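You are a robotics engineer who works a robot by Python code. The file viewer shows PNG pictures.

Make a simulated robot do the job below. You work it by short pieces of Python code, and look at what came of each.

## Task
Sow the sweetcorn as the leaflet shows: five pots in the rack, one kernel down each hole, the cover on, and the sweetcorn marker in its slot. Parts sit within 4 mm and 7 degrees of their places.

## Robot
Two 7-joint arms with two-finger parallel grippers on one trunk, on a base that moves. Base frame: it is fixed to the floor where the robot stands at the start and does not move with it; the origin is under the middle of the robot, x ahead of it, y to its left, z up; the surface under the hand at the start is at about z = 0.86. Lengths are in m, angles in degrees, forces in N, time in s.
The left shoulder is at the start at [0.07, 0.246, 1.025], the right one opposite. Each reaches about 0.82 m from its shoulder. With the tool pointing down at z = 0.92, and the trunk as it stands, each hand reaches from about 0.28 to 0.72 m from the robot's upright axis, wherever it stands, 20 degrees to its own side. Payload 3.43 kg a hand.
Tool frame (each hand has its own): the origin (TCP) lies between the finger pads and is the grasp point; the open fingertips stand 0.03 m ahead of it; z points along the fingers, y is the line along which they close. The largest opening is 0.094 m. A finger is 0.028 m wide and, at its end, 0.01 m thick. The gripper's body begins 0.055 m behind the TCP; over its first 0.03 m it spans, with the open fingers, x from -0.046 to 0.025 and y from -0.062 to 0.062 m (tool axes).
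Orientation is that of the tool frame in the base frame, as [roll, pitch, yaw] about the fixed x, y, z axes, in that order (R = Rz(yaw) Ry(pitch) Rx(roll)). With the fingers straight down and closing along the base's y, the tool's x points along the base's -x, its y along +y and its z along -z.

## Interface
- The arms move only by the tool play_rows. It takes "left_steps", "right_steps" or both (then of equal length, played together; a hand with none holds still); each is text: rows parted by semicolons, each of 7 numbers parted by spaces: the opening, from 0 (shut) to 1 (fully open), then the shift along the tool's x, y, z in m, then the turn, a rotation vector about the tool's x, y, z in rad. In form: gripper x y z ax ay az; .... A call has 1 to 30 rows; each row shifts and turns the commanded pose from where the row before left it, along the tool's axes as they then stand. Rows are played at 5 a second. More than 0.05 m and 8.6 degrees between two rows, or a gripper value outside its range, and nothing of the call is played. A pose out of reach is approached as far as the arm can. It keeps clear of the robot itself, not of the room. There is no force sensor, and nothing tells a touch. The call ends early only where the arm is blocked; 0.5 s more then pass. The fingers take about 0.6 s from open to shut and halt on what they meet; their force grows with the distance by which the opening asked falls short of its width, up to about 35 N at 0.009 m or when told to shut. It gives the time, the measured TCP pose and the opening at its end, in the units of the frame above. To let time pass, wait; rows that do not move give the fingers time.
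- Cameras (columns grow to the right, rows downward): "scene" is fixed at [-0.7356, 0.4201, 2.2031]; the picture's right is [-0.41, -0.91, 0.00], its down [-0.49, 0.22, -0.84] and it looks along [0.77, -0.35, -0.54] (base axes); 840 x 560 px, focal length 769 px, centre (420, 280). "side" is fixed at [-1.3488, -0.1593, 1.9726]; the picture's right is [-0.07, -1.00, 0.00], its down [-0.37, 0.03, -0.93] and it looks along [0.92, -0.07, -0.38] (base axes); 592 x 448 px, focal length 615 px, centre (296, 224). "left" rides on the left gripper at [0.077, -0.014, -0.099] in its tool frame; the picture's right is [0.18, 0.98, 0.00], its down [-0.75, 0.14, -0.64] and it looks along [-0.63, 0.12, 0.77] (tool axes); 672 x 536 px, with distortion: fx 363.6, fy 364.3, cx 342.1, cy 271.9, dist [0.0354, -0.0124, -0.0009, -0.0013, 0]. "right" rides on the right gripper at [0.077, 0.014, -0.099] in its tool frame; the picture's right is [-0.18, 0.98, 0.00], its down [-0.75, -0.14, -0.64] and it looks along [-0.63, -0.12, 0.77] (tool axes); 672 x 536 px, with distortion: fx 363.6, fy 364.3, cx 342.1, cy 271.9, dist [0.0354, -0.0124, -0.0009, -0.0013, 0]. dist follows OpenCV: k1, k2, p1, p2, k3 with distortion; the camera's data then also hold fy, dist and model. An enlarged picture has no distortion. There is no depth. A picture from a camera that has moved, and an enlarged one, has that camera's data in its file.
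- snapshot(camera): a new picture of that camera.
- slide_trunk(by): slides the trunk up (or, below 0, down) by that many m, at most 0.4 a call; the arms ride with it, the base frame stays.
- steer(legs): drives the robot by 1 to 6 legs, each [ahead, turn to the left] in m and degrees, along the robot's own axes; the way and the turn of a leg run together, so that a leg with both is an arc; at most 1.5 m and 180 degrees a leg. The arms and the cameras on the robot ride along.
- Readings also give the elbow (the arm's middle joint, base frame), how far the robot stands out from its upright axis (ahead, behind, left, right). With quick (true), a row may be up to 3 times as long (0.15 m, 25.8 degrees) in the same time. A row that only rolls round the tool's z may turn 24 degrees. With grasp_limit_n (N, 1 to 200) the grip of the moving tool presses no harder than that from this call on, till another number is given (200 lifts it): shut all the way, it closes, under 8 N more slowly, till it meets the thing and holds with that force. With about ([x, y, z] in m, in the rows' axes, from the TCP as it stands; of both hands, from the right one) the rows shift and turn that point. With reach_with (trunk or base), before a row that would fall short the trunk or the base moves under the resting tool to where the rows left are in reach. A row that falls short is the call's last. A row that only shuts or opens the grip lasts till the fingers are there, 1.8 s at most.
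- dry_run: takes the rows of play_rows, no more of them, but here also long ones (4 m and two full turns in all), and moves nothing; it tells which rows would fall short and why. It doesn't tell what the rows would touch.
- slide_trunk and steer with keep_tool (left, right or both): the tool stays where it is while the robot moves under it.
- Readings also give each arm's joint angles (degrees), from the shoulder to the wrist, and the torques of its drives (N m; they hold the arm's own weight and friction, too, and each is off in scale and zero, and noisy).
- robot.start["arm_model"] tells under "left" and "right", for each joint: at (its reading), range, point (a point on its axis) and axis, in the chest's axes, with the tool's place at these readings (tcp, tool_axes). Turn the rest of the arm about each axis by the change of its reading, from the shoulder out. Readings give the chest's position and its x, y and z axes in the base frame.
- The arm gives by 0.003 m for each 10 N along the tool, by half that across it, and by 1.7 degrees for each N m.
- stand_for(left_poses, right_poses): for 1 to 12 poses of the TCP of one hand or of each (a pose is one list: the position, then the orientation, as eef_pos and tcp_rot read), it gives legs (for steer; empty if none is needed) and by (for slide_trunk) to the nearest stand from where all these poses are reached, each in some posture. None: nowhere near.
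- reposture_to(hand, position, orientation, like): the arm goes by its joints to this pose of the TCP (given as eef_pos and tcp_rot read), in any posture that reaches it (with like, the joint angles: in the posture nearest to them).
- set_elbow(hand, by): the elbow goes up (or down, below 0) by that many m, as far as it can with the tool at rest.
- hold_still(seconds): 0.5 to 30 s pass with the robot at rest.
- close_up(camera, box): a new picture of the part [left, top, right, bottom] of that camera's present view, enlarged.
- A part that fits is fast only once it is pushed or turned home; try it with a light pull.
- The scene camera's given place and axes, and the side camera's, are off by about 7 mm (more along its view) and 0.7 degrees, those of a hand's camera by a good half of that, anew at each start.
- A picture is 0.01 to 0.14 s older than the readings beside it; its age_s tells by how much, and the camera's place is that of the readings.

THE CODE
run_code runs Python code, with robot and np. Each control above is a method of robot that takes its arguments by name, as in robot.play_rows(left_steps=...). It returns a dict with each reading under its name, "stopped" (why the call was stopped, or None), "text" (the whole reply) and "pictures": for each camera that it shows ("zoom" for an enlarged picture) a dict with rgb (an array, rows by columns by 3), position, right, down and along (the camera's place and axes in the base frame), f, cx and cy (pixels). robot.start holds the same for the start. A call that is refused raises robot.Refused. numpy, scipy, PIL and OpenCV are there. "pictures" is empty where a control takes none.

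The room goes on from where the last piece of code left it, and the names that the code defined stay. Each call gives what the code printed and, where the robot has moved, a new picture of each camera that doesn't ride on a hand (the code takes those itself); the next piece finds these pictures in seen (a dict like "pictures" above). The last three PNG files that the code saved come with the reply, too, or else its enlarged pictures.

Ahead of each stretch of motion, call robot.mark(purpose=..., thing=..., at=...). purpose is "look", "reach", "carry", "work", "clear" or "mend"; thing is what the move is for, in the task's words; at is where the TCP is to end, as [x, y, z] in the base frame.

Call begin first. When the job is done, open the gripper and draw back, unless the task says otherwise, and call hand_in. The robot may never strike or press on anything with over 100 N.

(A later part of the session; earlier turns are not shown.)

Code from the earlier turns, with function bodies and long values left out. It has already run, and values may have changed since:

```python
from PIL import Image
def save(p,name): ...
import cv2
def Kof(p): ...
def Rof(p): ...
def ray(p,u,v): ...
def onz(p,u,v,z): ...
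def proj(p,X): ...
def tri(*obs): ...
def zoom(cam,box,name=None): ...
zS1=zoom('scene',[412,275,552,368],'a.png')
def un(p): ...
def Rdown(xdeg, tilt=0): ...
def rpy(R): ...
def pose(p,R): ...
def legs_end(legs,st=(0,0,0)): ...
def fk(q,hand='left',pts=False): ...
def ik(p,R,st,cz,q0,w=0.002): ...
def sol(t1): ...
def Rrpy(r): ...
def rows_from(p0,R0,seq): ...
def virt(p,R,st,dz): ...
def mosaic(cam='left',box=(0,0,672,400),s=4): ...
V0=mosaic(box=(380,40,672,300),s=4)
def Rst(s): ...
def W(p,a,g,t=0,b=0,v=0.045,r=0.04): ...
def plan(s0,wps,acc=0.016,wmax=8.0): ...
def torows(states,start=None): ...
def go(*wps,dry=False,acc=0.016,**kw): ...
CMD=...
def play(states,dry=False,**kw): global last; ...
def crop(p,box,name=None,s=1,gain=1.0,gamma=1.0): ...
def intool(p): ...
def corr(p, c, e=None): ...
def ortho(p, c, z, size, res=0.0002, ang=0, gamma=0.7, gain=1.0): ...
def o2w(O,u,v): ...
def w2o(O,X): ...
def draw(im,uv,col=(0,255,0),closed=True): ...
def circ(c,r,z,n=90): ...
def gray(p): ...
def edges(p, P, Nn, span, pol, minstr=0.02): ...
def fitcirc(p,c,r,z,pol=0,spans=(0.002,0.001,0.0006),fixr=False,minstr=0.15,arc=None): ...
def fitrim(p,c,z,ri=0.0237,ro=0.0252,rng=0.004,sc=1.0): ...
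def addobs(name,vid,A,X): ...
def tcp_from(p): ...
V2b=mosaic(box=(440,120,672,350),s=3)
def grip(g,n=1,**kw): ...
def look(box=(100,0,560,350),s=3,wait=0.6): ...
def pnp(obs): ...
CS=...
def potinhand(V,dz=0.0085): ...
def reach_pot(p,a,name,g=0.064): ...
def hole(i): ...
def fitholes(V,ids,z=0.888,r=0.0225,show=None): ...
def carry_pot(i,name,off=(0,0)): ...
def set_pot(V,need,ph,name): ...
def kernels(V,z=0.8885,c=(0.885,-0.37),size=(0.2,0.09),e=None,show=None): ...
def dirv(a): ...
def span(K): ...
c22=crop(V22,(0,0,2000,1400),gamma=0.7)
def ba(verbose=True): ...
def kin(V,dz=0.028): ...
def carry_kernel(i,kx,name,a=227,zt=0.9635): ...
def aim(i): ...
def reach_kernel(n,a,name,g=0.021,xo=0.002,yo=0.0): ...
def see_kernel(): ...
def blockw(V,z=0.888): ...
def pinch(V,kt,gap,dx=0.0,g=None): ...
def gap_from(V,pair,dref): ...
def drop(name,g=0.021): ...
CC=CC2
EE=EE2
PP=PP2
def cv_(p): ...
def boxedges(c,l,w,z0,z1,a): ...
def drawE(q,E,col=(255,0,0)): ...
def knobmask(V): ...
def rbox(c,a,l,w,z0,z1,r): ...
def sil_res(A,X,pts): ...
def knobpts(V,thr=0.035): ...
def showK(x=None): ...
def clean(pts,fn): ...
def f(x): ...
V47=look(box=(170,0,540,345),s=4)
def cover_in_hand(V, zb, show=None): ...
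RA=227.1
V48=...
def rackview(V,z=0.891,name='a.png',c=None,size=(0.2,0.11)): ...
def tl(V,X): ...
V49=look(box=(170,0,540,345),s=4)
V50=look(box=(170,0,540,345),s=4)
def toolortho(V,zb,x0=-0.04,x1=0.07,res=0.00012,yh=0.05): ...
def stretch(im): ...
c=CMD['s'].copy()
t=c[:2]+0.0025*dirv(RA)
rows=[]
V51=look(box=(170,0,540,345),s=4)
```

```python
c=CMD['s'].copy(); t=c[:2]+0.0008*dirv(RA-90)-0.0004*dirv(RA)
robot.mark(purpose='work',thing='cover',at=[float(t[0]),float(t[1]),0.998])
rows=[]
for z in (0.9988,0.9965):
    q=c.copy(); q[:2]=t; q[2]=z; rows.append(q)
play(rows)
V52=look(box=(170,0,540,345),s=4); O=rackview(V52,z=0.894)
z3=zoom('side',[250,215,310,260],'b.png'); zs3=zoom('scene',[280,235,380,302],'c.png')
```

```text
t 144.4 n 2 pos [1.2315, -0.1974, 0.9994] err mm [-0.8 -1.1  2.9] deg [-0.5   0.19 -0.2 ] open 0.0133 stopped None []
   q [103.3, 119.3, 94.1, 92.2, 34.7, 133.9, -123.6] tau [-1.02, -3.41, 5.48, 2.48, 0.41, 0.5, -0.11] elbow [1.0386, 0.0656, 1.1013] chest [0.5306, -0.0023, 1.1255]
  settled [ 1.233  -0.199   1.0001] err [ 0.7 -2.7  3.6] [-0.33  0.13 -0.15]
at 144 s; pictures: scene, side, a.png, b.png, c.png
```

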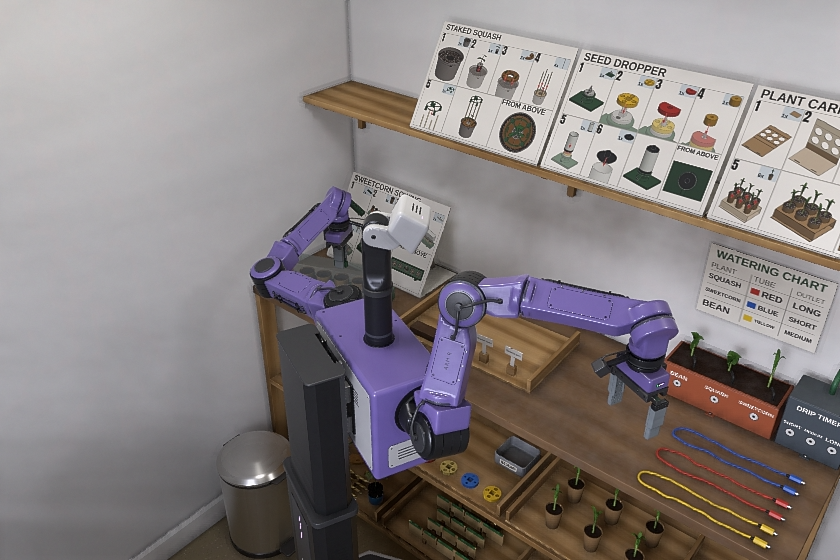

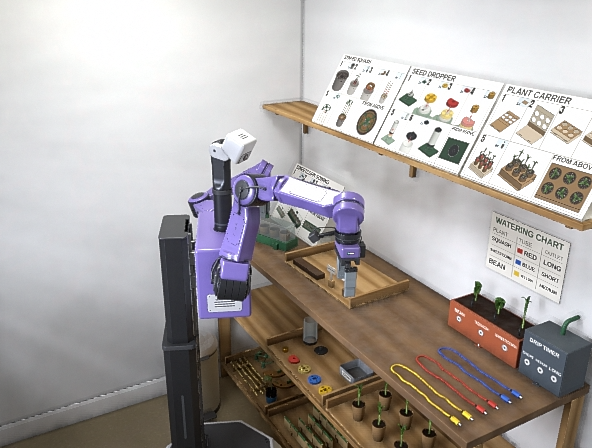

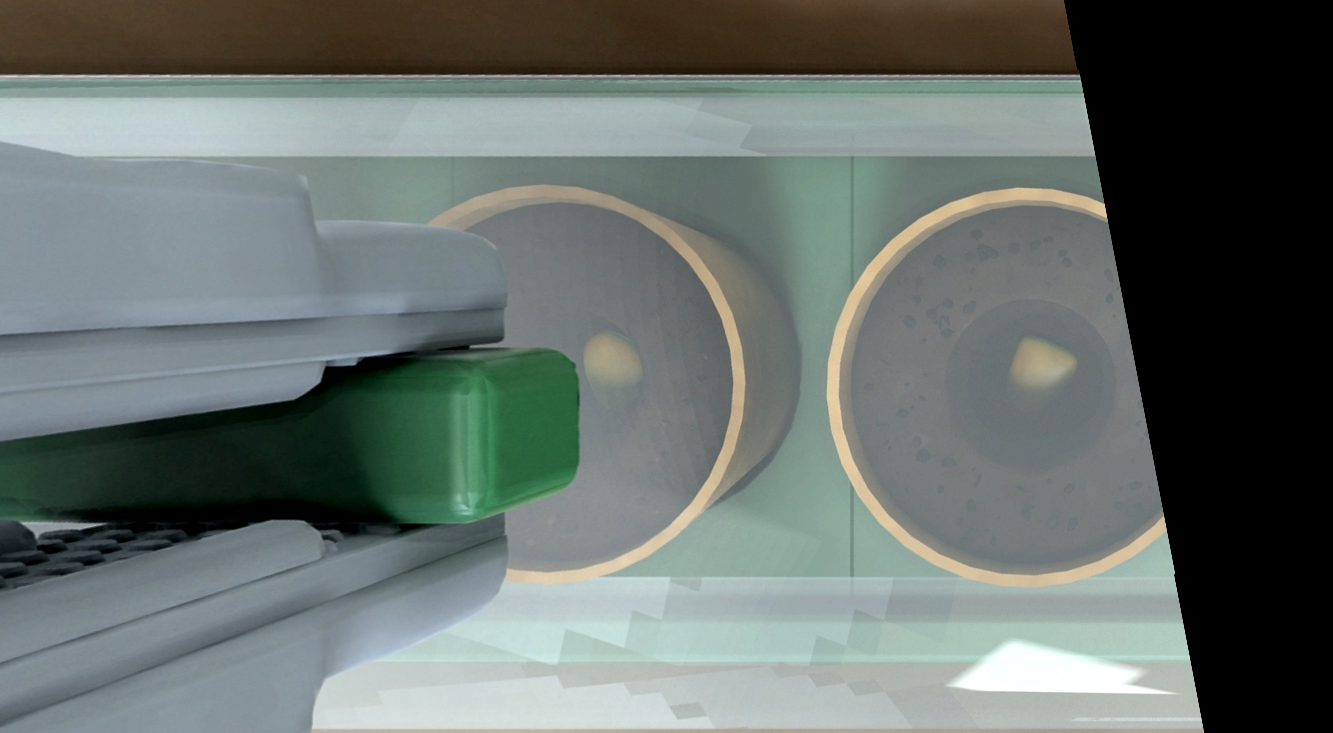

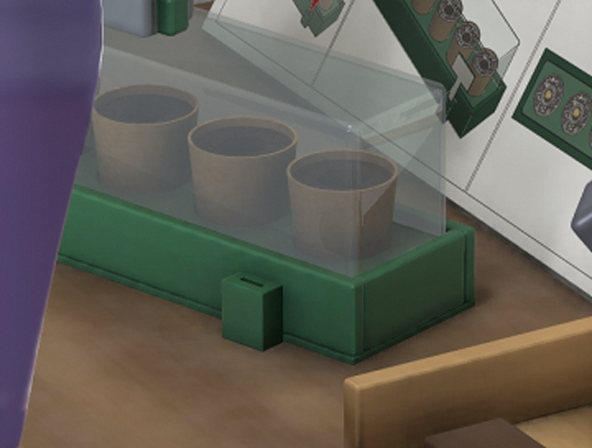

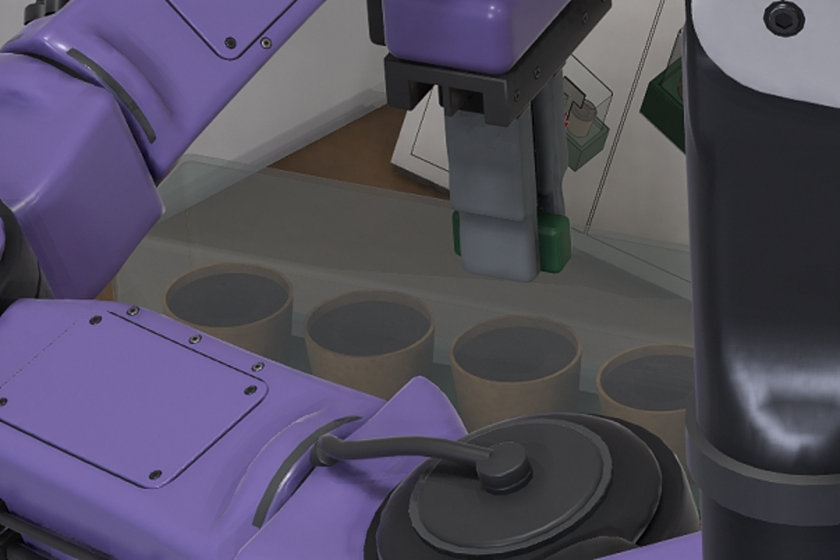

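```python
c=CMD['s'].copy(); q=c.copy(); q[2]=1.000
robot.mark(purpose='clear',thing='cover',at=[float(c[0]),float(c[1]),1.04])
play([q]); grip(0.03)
V53=look(box=(170,0,540,345),s=4); O=rackview(V53,z=0.894,name='c.png')
MK=(PP['mL']+PP['mR'])/2; MA=208.5; c=CMD['s'].copy()
robot.mark(purpose='reach',thing='sweetcorn marker',at=[float(MK[0]),float(MK[1]),0.968])
go(W([c[0],c[1],1.05],c[3],0.03,r=0.022,v=0.03),W([MK[0],MK[1],1.035],MA,0.03,r=0.03),W([MK[0],MK[1],0.995],MA,0.03,v=0.018))
V54=look(box=(230,40,470,330),s=5); q54=crop(V54,(0,0,2000,1500),'a.png',gamma=0.7,s=0.8)
z4=zoom('side',[235,205,333,279],'b.png')
```

```text
t 144.9 n 1 pos [1.2316, -0.1973, 0.9994] err mm [-0.7 -1.  -0.6] deg [-0.36  0.2  -0.2 ] open 0.0133 stopped None []
   q [103.1, 119.4, 94.4, 92.3, 34.7, 134.1, -123.7] tau [-0.89, -3.26, 8.06, 1.74, -0.15, 0.05, -0.19] elbow [1.0386, 0.0656, 1.1013] chest [0.5322, -0.0031, 1.126]
t 145.4 n 1 pos [1.2318, -0.1975, 0.9991] err mm [-0.5 -1.2 -0.9] deg [ 0.   0.  -0.2] open 0.0302 stopped None []
   q [102.8, 119.2, 94.4, 92.3, 34.4, 134.2, -123.7] tau [-0.29, -4.12, 8.6, 1.92, 0.07, 0.16, -0.14] elbow [1.0392, 0.0663, 1.1023] chest [0.5323, -0.0031, 1.1261]
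  settled [ 1.2335 -0.1986  1.    ] err [ 1.3 -2.3  0. ] [ 0.14  0.04 -0.21]
t 149.8 n 19 pos [0.6587, -0.4853, 0.9951] err mm [-2.4  0.5  0.1] deg [-0.17 -0.32 -0.  ] open 0.0302 stopped None []
   q [100.7, 36.2, 87.3, 100.7, 62.0, 112.6, -36.7] tau [14.11, 0.18, 8.67, -0.21, 0.06, 0.0, -0.09] elbow [0.9385, -0.3005, 1.1721] chest [0.5311, -0.0032, 1.1237]
  settled [ 0.661  -0.4857  0.9954] err [-0.2  0.2  0.4] [-0.25 -0.38  0.05]
at 150 s; pictures: scene, side, c.png, a.png, b.png
```

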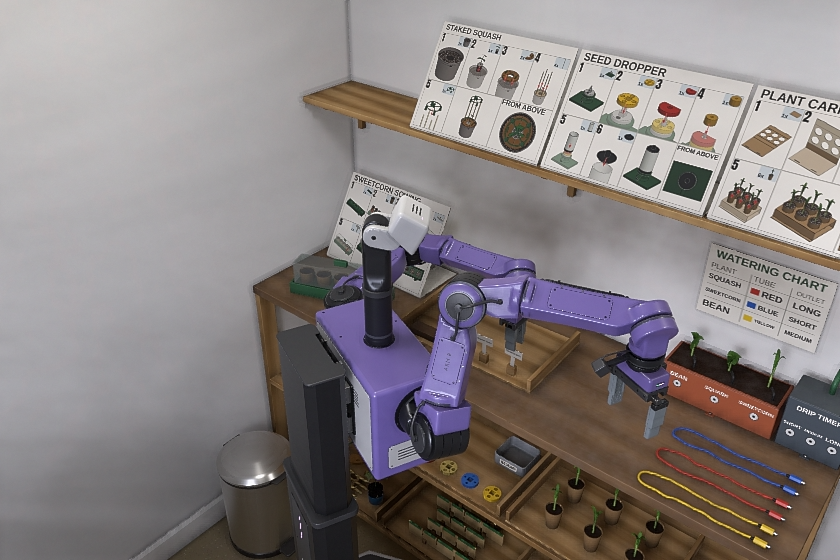

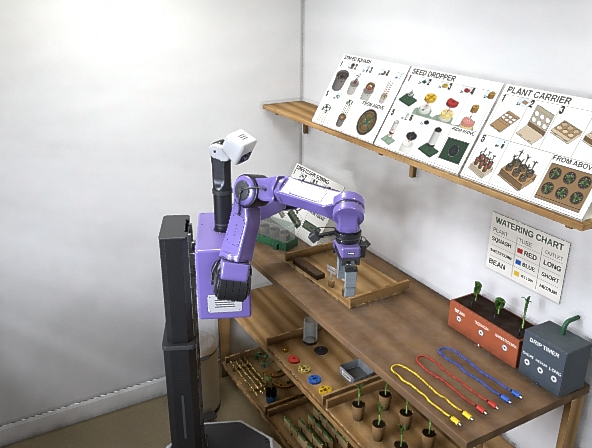

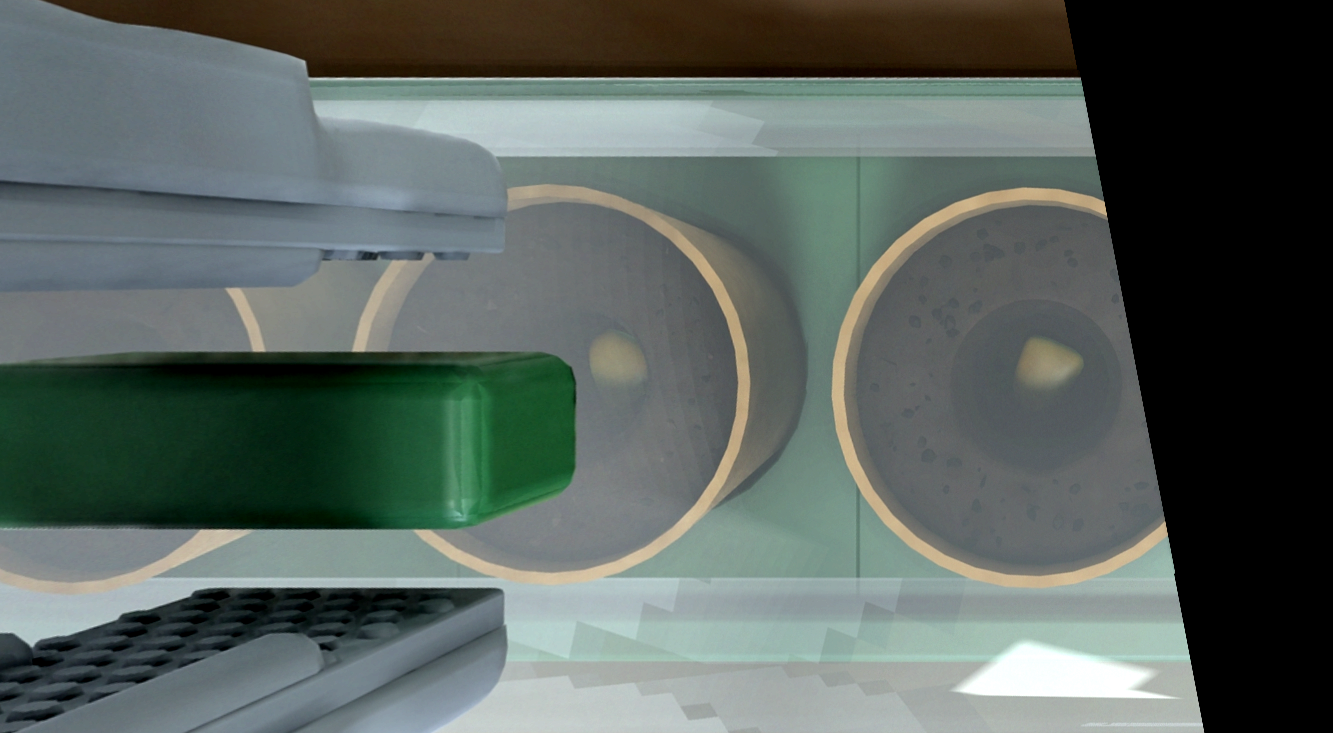

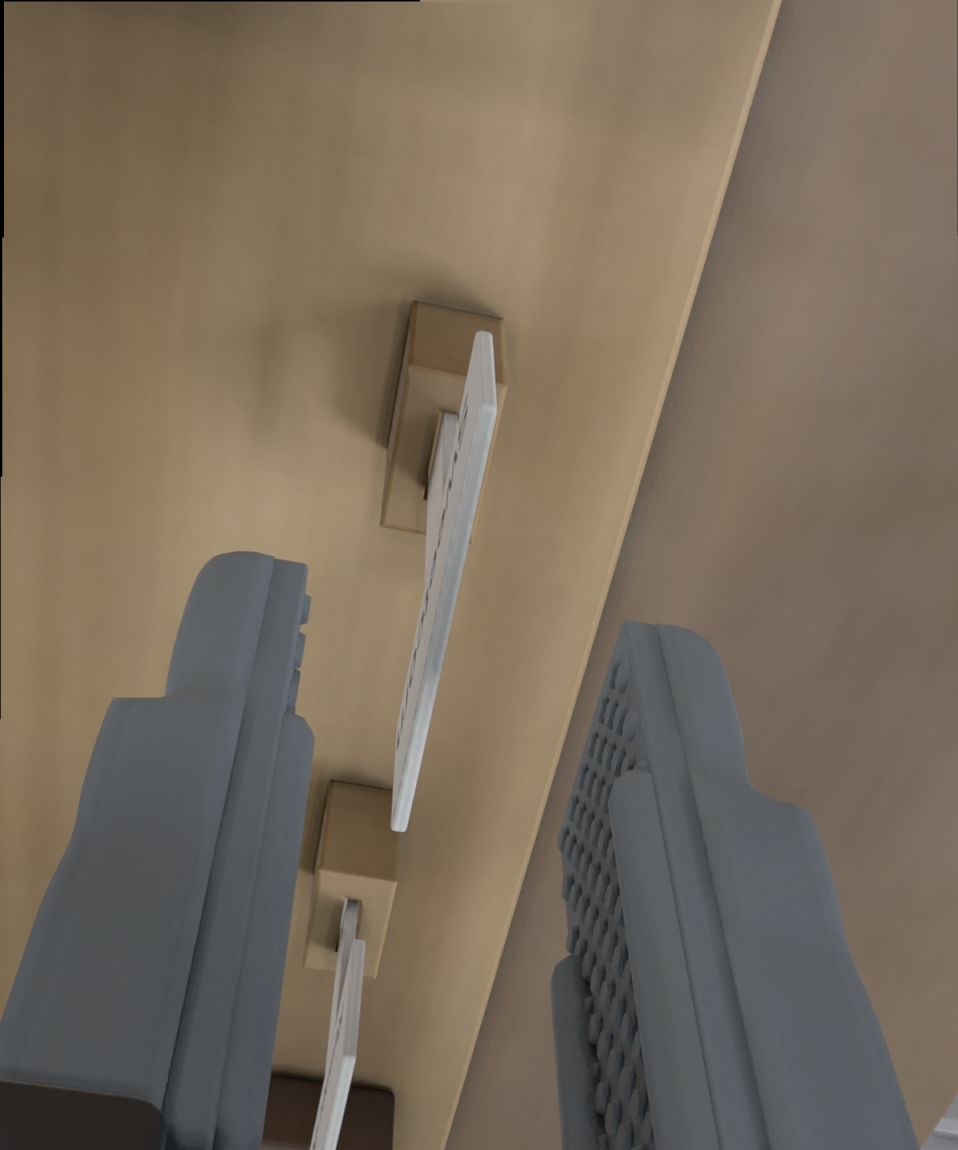

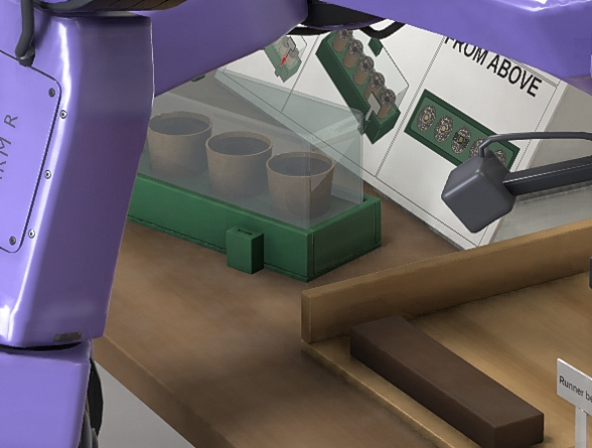

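```python
zs4=zoom('scene',[280,245,370,305],'a.png'); zs5=zoom('scene',[480,325,550,385],'b.png')
A=corr(q54,CC)
for z in (0.949,0.9505,0.952):
    a=onz(A,488,408,z); b=onz(A,399,829,z); print(z,tl(V54,a),tl(V54,b),np.linalg.norm(a-b),np.degrees(np.arctan2(*(a-b)[1::-1])))
for z in (0.922,0.925,0.928): print('plate bottom near',z,tl(V54,onz(A,484,332,z)))
print('holder top',[tl(V54,onz(A,*uv,0.8945)) for uv in [(409,365),(507,385),(381,526),(471,544)]])
print('slot',[tl(V54,onz(A,*uv,0.8945)) for uv in [(439,410),(424,499),(450,414)]])
print('holder bottom',[tl(V54,onz(A,*uv,0.867)) for uv in [(414,301),(502,318)]])
it=corr(intool(c22),CC)
for uv in [(161,746),(211,744),(230,620),(757,843),(700,810),(690,700)]:
    o,d=ray(it,*uv); X=o+d*(0.0139-o[0])/d[0]; print(uv,X,abs(X[1])-0.0217/2)
```

```text
0.949 [ 0.0266 -0.0003  0.0463] [-0.0282 -0.0004  0.0465] 0.054844891165906635 -151.52011579084532
0.9505 [ 0.0272 -0.0005  0.0448] [-0.0271 -0.0005  0.045 ] 0.05428861366220967 -151.52011579084532
0.952 [ 0.0277 -0.0006  0.0433] [-0.026  -0.0007  0.0435] 0.053732336158512736 -151.5201157908453
plate bottom near 0.922 [ 0.0254 -0.0001  0.0733]
plate bottom near 0.925 [ 0.0264 -0.0003  0.0703]
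plate bottom near 0.928 [ 0.0273 -0.0006  0.0673]
holder top [array([ 0.0104, -0.0071,  0.1009]), array([0.0103, 0.0067, 0.1008]), array([-0.0137, -0.0072,  0.101 ]), array([-0.014 ,  0.0065,  0.1009])]
slot [array([ 0.005 , -0.0019,  0.1009]), array([-0.0084, -0.0017,  0.1009]), array([ 0.0048, -0.0003,  0.1009])]
holder bottom [array([ 0.0105, -0.0071,  0.1284]), array([0.0106, 0.0066, 0.1283])]
(161, 746) [ 0.0139 -0.0258  0.0009] 0.014909660492671095
(211, 744) [ 0.0139 -0.0218  0.0025] 0.010994278198684938
(230, 620) [ 0.0139 -0.0228  0.0243] 0.011977958403721114
(757, 843) [0.0139 0.0254 0.0009] 0.014592971266758124
(700, 810) [0.0139 0.0208 0.0046] 0.009981666955600833
(690, 700) [0.0139 0.0224 0.0242] 0.011595662113640747
at 150 s; pictures: a.png, b.png
```

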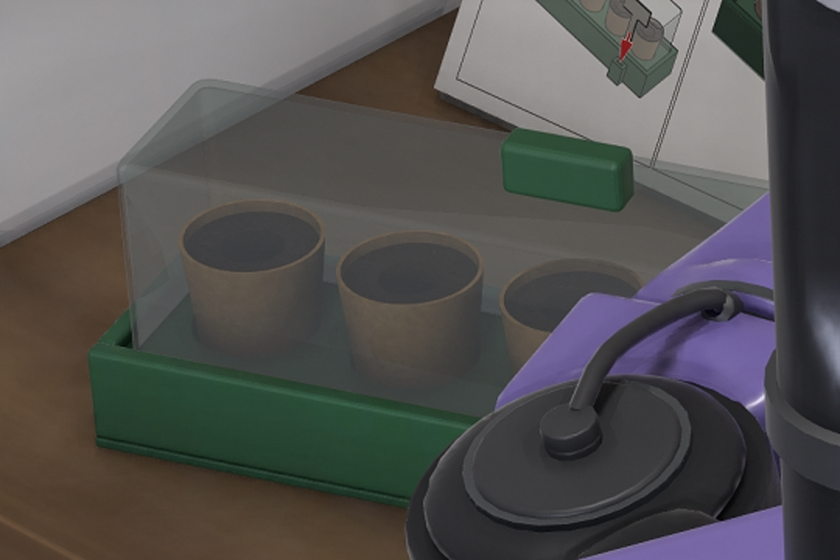

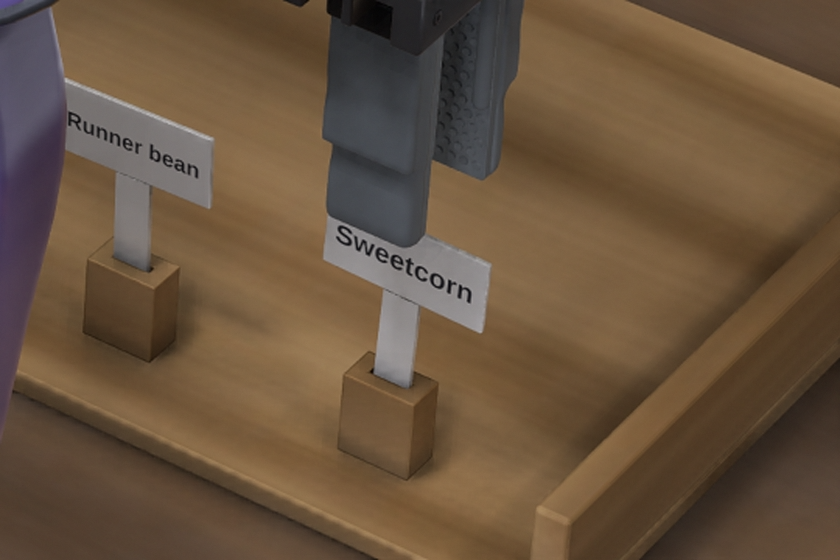

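```python
def planeview(p,c,a,size,res=0.0001,name=None):
    e1=np.r_[dirv(a),0]; e2=np.array([0,0,-1.]); w,h=int(size[0]/res),int(size[1]/res); o=np.array(c)-e1*w/2*res-e2*h/2*res
    Hm=Kof(p)@Rof(p)@np.c_[e1*res,e2*res,o-p['position']]
    im=cv2.warpPerspective(p['rgb'],Hm,(w,h),flags=cv2.INTER_CUBIC|cv2.WARP_INVERSE_MAP)
    if name: Image.fromarray(im).save(name)
    return im
ims=[planeview(corr(zS1,CS),[MK[0],MK[1],0.915],208.5,(0.07,0.1),0.000125),planeview(corr(V0,CC,EE[0]),[MK[0],MK[1],0.915],208.5,(0.07,0.1),0.000125)]
Image.fromarray(np.hstack([stretch(i) for i in ims])).save('a.png')
ims=[planeview(corr(V2b,CC,EE[2]),[MK[0],MK[1],0.915],208.5,(0.07,0.1),0.000125),planeview(corr(zs5,CS),[MK[0],MK[1],0.915],208.5,(0.07,0.1),0.000125)]
Image.fromarray(np.hstack([stretch(i) for i in ims])).save('b.png')
```

```text
at 150 s; pictures: a.png, b.png
```

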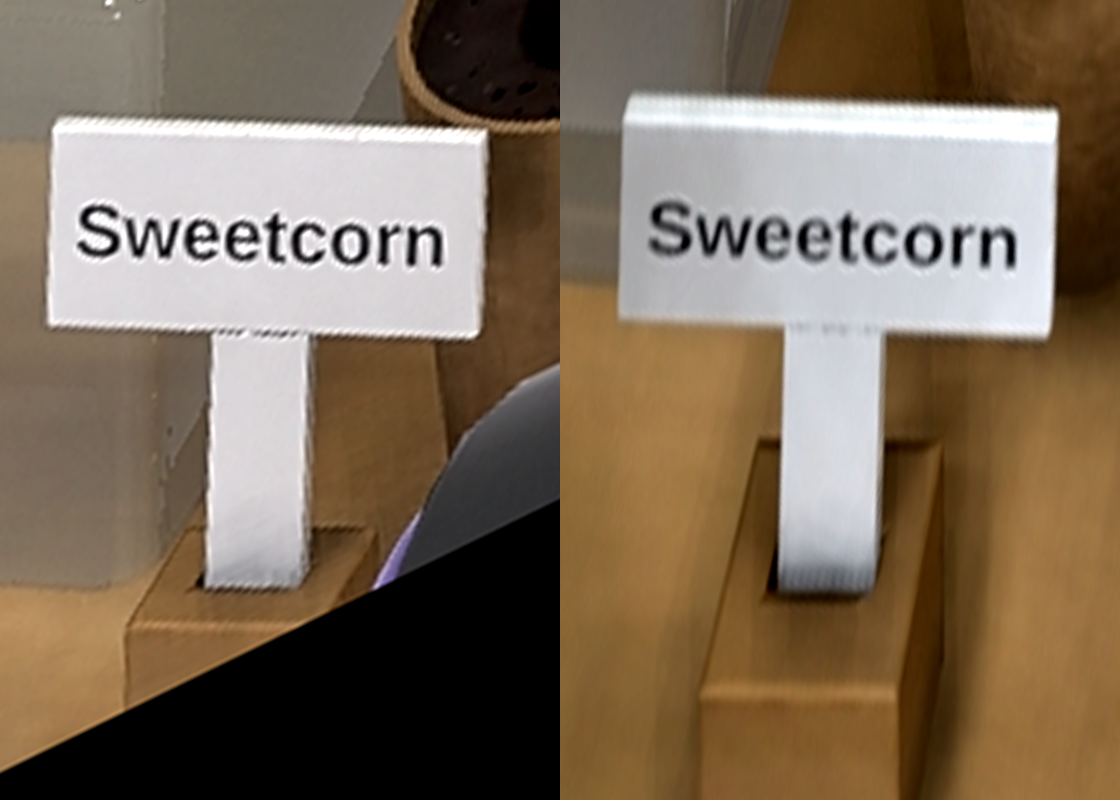

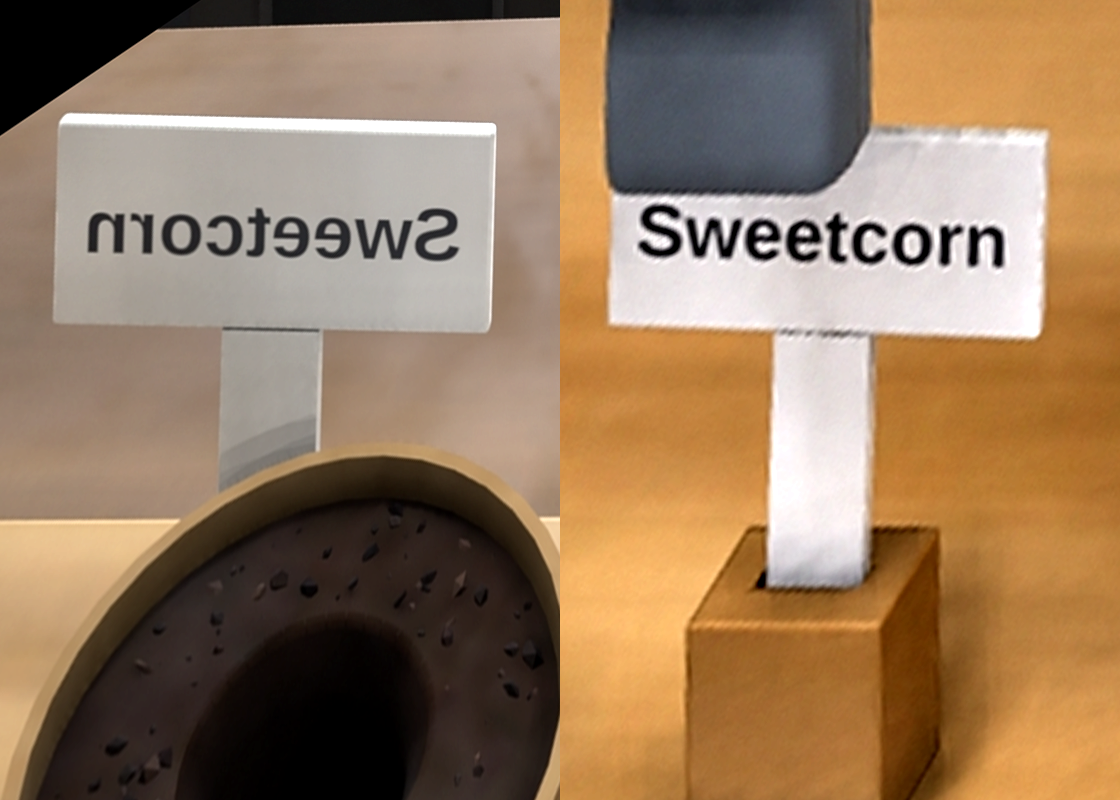

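```python
top=(onz(A,488,408,0.9497)+onz(A,399,829,0.9513))/2; print(top,tl(V54,top))
err=(V54['tcp']-CMD['p']); t=top[:2]+0.0005*dirv(MA)-err[:2]*0.5
go(W([t[0],t[1],0.9665],MA,0.014,t=1.7,v=0.012),acc=0.008)
V55=look(box=(250,90,450,330),s=5); q55=crop(V55,(0,0,2000,1500),'a.png',gamma=0.7,s=0.9)
```

```text
[ 0.6613 -0.4864  0.9505] [ 0.0002 -0.0005  0.0449]
t 151.1 n 4 pos [0.6599, -0.4868, 0.9663] err mm [-1.1 -0.1 -0.2] deg [-0.26 -0.14 -0.01] open 0.0144 stopped None []
   q [98.3, 35.3, 85.4, 100.3, 60.6, 110.4, -35.4] tau [14.39, -0.75, 8.4, -0.28, 0.02, 0.03, -0.12] elbow [0.9383, -0.3058, 1.1557] chest [0.5312, -0.0033, 1.1237]
  settled [ 0.662  -0.4876  0.9653] err [ 1.  -0.9 -1.2] [-0.29 -0.29 -0.  ]
at 151 s; pictures: scene, side, a.png
```

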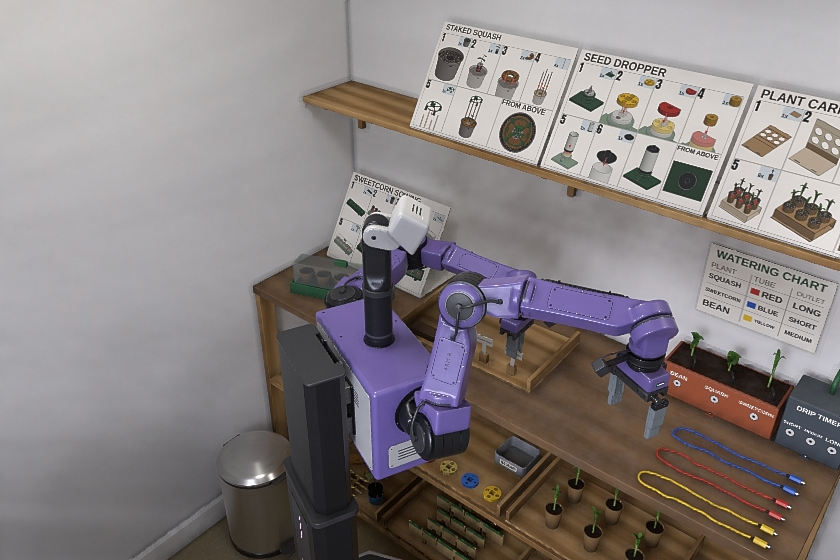

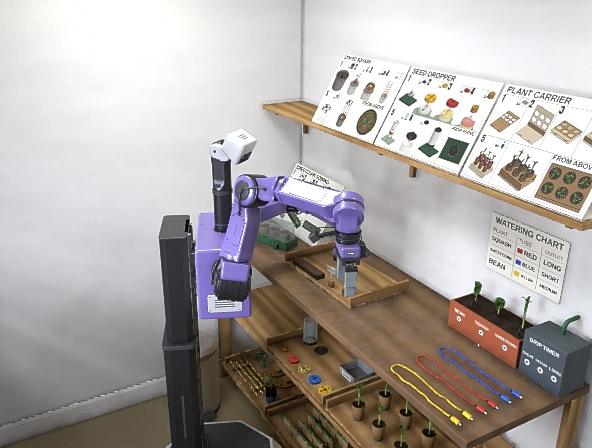

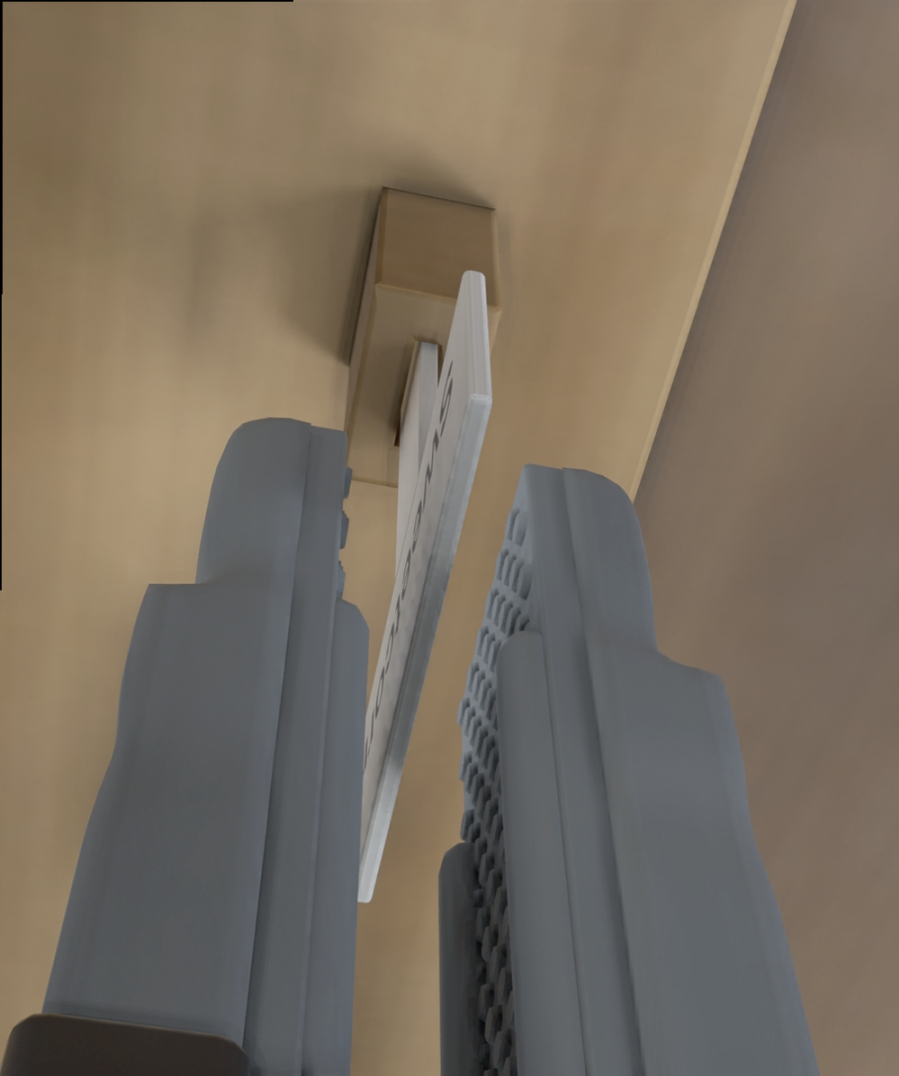

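```python
it=corr(intool(q55),CC)
for z in (0.0145,0.0155,0.0165):
    a=onz(it,481,400,z); b=onz(it,364,901,z); print(z,a,b,np.linalg.norm(a-b),onz(it,474,272,z+0.025))
print('stem at mouth',onz(it,428,343,0.0715))
grip(0,grasp_limit_n=25)
V56=look(box=(250,90,450,330),s=5); q56=crop(V56,(0,0,2000,1500),'a.png',gamma=0.7,s=0.9)
```

```text
0.0145 [0.0265 0.0008 0.0145] [-0.0268  0.0008  0.0145] 0.05337234071130376 [0.0266 0.0009 0.0395]
0.0155 [0.0261 0.0009 0.0155] [-0.0278  0.0009  0.0155] 0.05383164616950716 [0.0262 0.001  0.0405]
0.0165 [0.0256 0.0011 0.0165] [-0.0287  0.001   0.0165] 0.05429095162771054 [0.0258 0.0011 0.0415]
stem at mouth [0.0054 0.0009 0.0715]
t 152.8 n 1 pos [0.6598, -0.4867, 0.966] err mm [-1.2  0.  -0.5] deg [-0.09 -0.05  0.1 ] open 0.0009 stopped None []
   q [98.3, 35.3, 85.4, 100.1, 60.8, 110.5, -35.6] tau [14.67, 0.14, 8.66, -0.2, 0.04, -0.02, -0.13] elbow [0.9349, -0.3066, 1.1557] chest [0.5311, -0.0032, 1.1237]
  settled [ 0.6609 -0.4882  0.9656] err [-0.1 -1.5 -0.9] [-0.01 -0.13 -0.08]
at 153 s; pictures: scene, side, a.png
```

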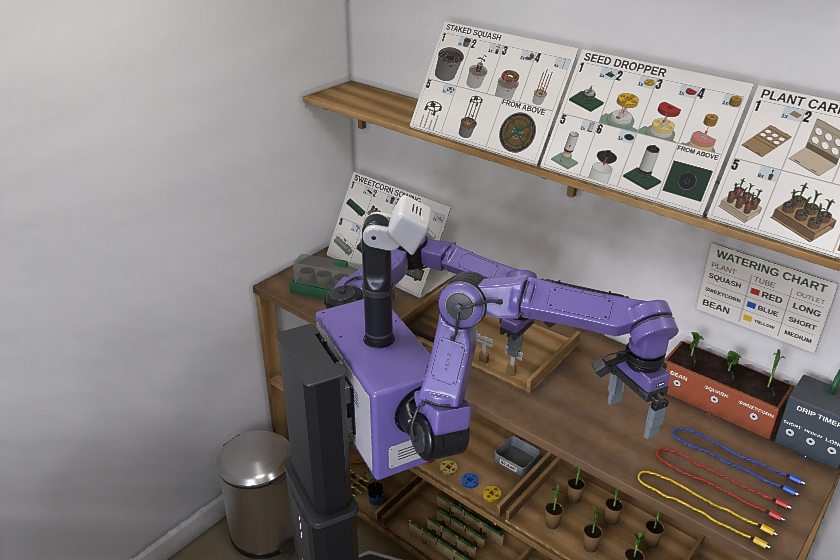

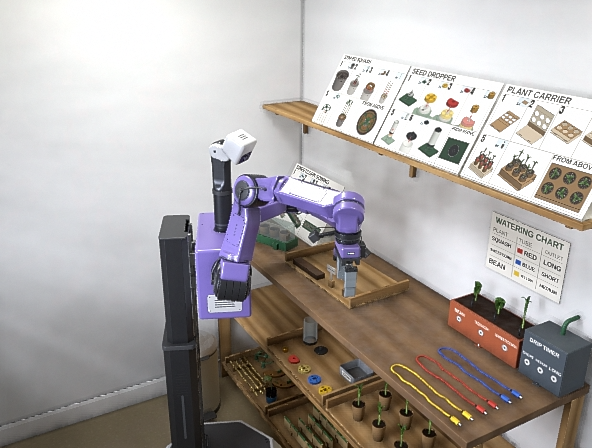

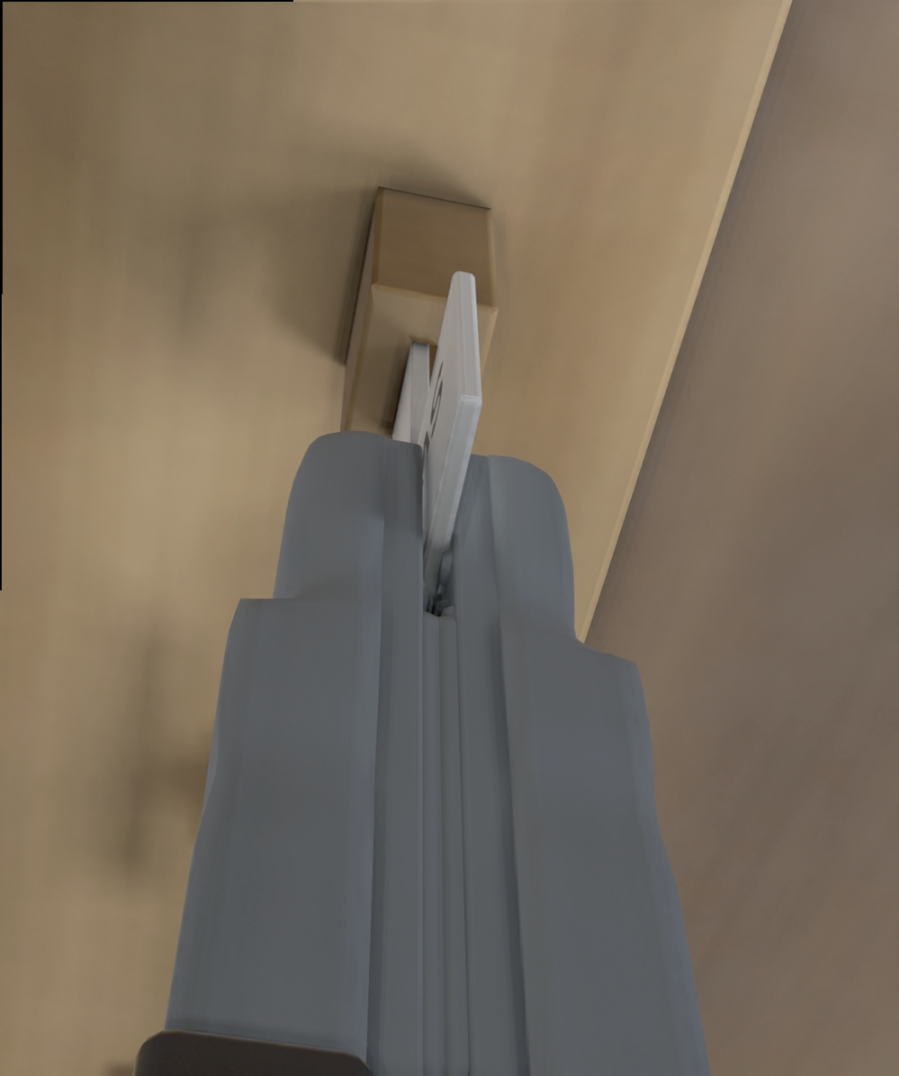

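```python
SLOT=np.mean([PP[n] for n in ('sl1','sl2','sl3','sl4')],0); print(SLOT)
robot.mark(purpose='carry',thing='sweetcorn marker',at=[float(SLOT[0]),float(SLOT[1]),0.962])
p1_=CMD['p']+CMD['R']@np.array([-0.0003,0.0006,-0.012]); p2_=CMD['p']+CMD['R']@np.array([-0.0005,0.0006,-0.045])
go(W(p1_,MA,0,t=1.7,v=0.008,r=0.005),W(p2_,MA,0,t=1.7,v=0.014),acc=0.008)
V57=look(box=(280,50,420,240),s=6); q57=crop(V57,(0,0,2000,1500),'a.png',gamma=0.7,s=0.9)
zs6=zoom('scene',[480,320,550,380],'b.png')
```

```text
[ 1.1227 -0.2419  0.8864]
t 154.3 n 5 pos [0.6589, -0.486, 1.0107] err mm [-1.1  0.6 -0.8] deg [-0.22 -0.01 -0.01] open 0.0009 stopped None []
   q [103.7, 34.6, 86.2, 98.7, 63.3, 115.2, -38.6] tau [15.24, -0.75, 8.38, -1.15, 0.22, 0.16, -0.18] elbow [0.9314, -0.3031, 1.1845] chest [0.5312, -0.0033, 1.1237]
  settled [ 0.6605 -0.4873  1.0118] err [ 0.5 -0.7  0.3] [-0.11 -0.17 -0.08]
at 154 s; pictures: scene, side, a.png, b.png
```

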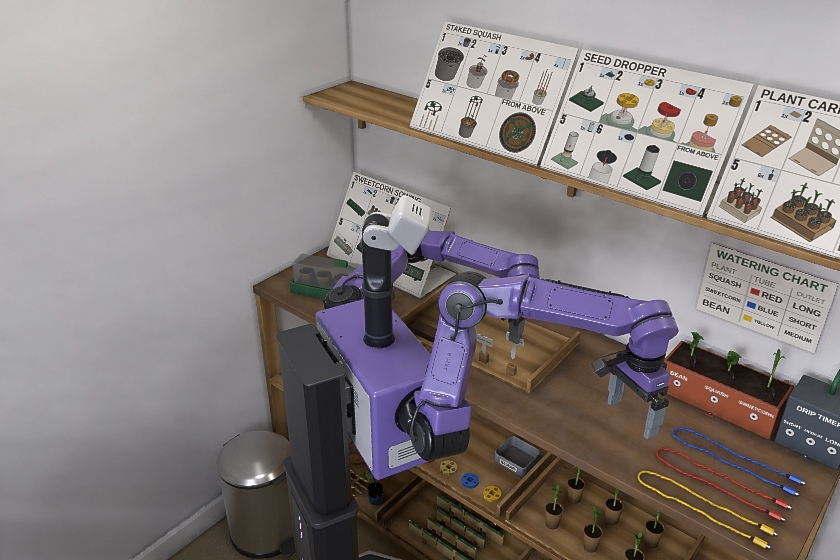

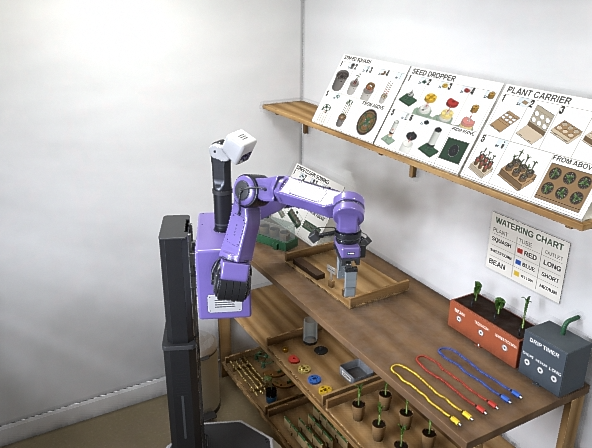

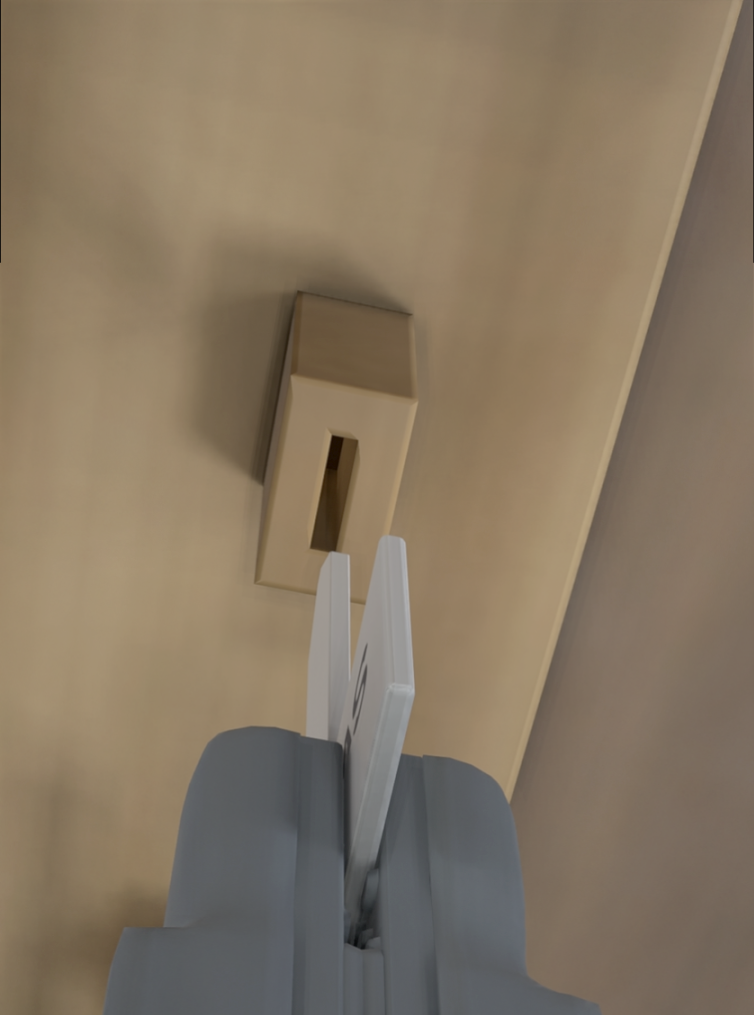

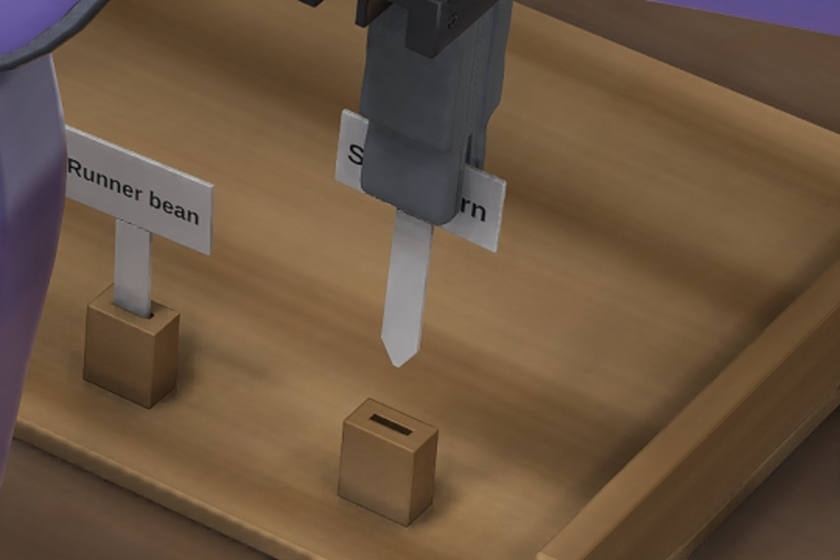

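```python
cen=V57['tcp']+V57['R']@[-0.0009,0,0.055]
im=planeview(corr(zs6,CS),cen,208.5,(0.07,0.1),0.000125); Image.fromarray(stretch(im)).save('c.png')
it=corr(intool(q57),CC)
print('top near',onz(it,402,690,0.0158),'plate bottom near',onz(it,392,538,0.0408))
for z in (0.084,0.086,0.088): print('shoulder',z,onz(it,340,554,z))
A=corr(q57,CC); print('holder slot',[tl(V57,onz(A,*uv,0.894)) for uv in [(332,435),(358,440),(310,548),(336,552)]])
```

```text
top near [0.0258 0.0003 0.0158] plate bottom near [0.0258 0.0001 0.0408]
shoulder 0.084 [ 0.0065 -0.0002  0.084 ]
shoulder 0.086 [ 0.0057 -0.0001  0.086 ]
shoulder 0.088 [0.0049 0.0001 0.088 ]
holder slot [array([ 0.0061, -0.0011,  0.1177]), array([0.0061, 0.0018, 0.1177]), array([-0.0071, -0.0012,  0.1181]), array([-0.007 ,  0.0018,  0.1181])]
at 154 s; pictures: c.png
```

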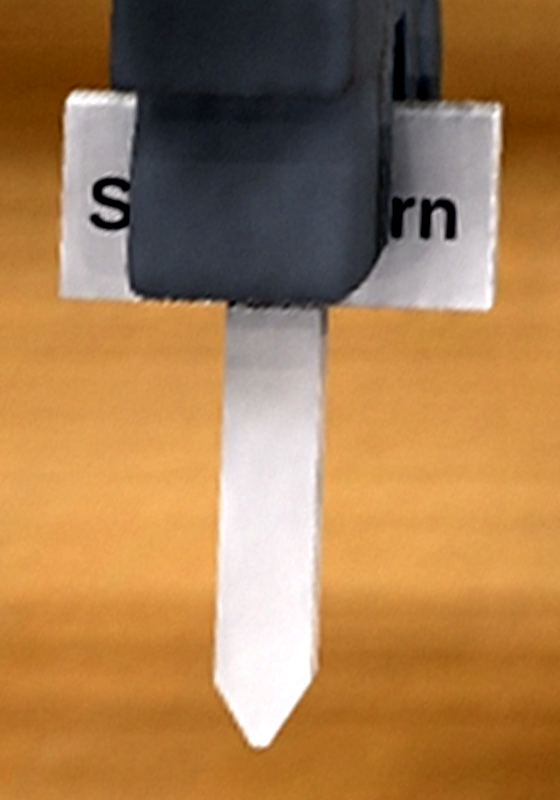

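```python
TIP=np.array([-0.0011,0.0001,0.0965])
def tcp_for_tip(tip,a,t=0,b=0): return np.array(tip)-Rst([0,0,0,a,t,b])@TIP
c=CMD['s'].copy(); ph_=tcp_for_tip([1.1222,-0.2418,0.9005],227.2,0,1.0)
wp=[W([c[0],c[1],1.068],MA,0,t=1.0,r=0.02,v=0.03),W([ph_[0],ph_[1],1.062],227.2,0,b=1.0,r=0.035),W(ph_,227.2,0,b=1.0,v=0.016)]
st_=plan(c,wp,acc=0.014); r=robot.dry_run(left_steps=torows(st_)); print(len(st_),r['text'])
if 'every row' in r['text']:
    play(st_)
    V58=look(box=(280,50,420,240),s=6); q58=crop(V58,(0,0,2000,1500),'a.png',gamma=0.7,s=0.9)
    z5=zoom('side',[255,210,305,260],'b.png')
```

```text
19 every row is in reach
t 158.5 n 19 pos [1.1209, -0.2428, 0.9966] err mm [ 0.6 -1.3 -0.4] deg [-0.21  0.06 -0.1 ] open 0.0009 stopped None []
   q [109.9, 121.3, 88.7, 115.0, 34.5, 137.6, -104.6] tau [1.42, -4.31, 7.67, 1.23, 0.18, -0.02, -0.13] elbow [1.0345, 0.0713, 1.082] chest [0.5307, -0.0029, 1.1247]
  settled [ 1.123  -0.2431  0.9973] err [ 2.7 -1.6  0.3] [-0.14  0.03 -0.1 ]
at 159 s; pictures: scene, side, a.png, b.png
```

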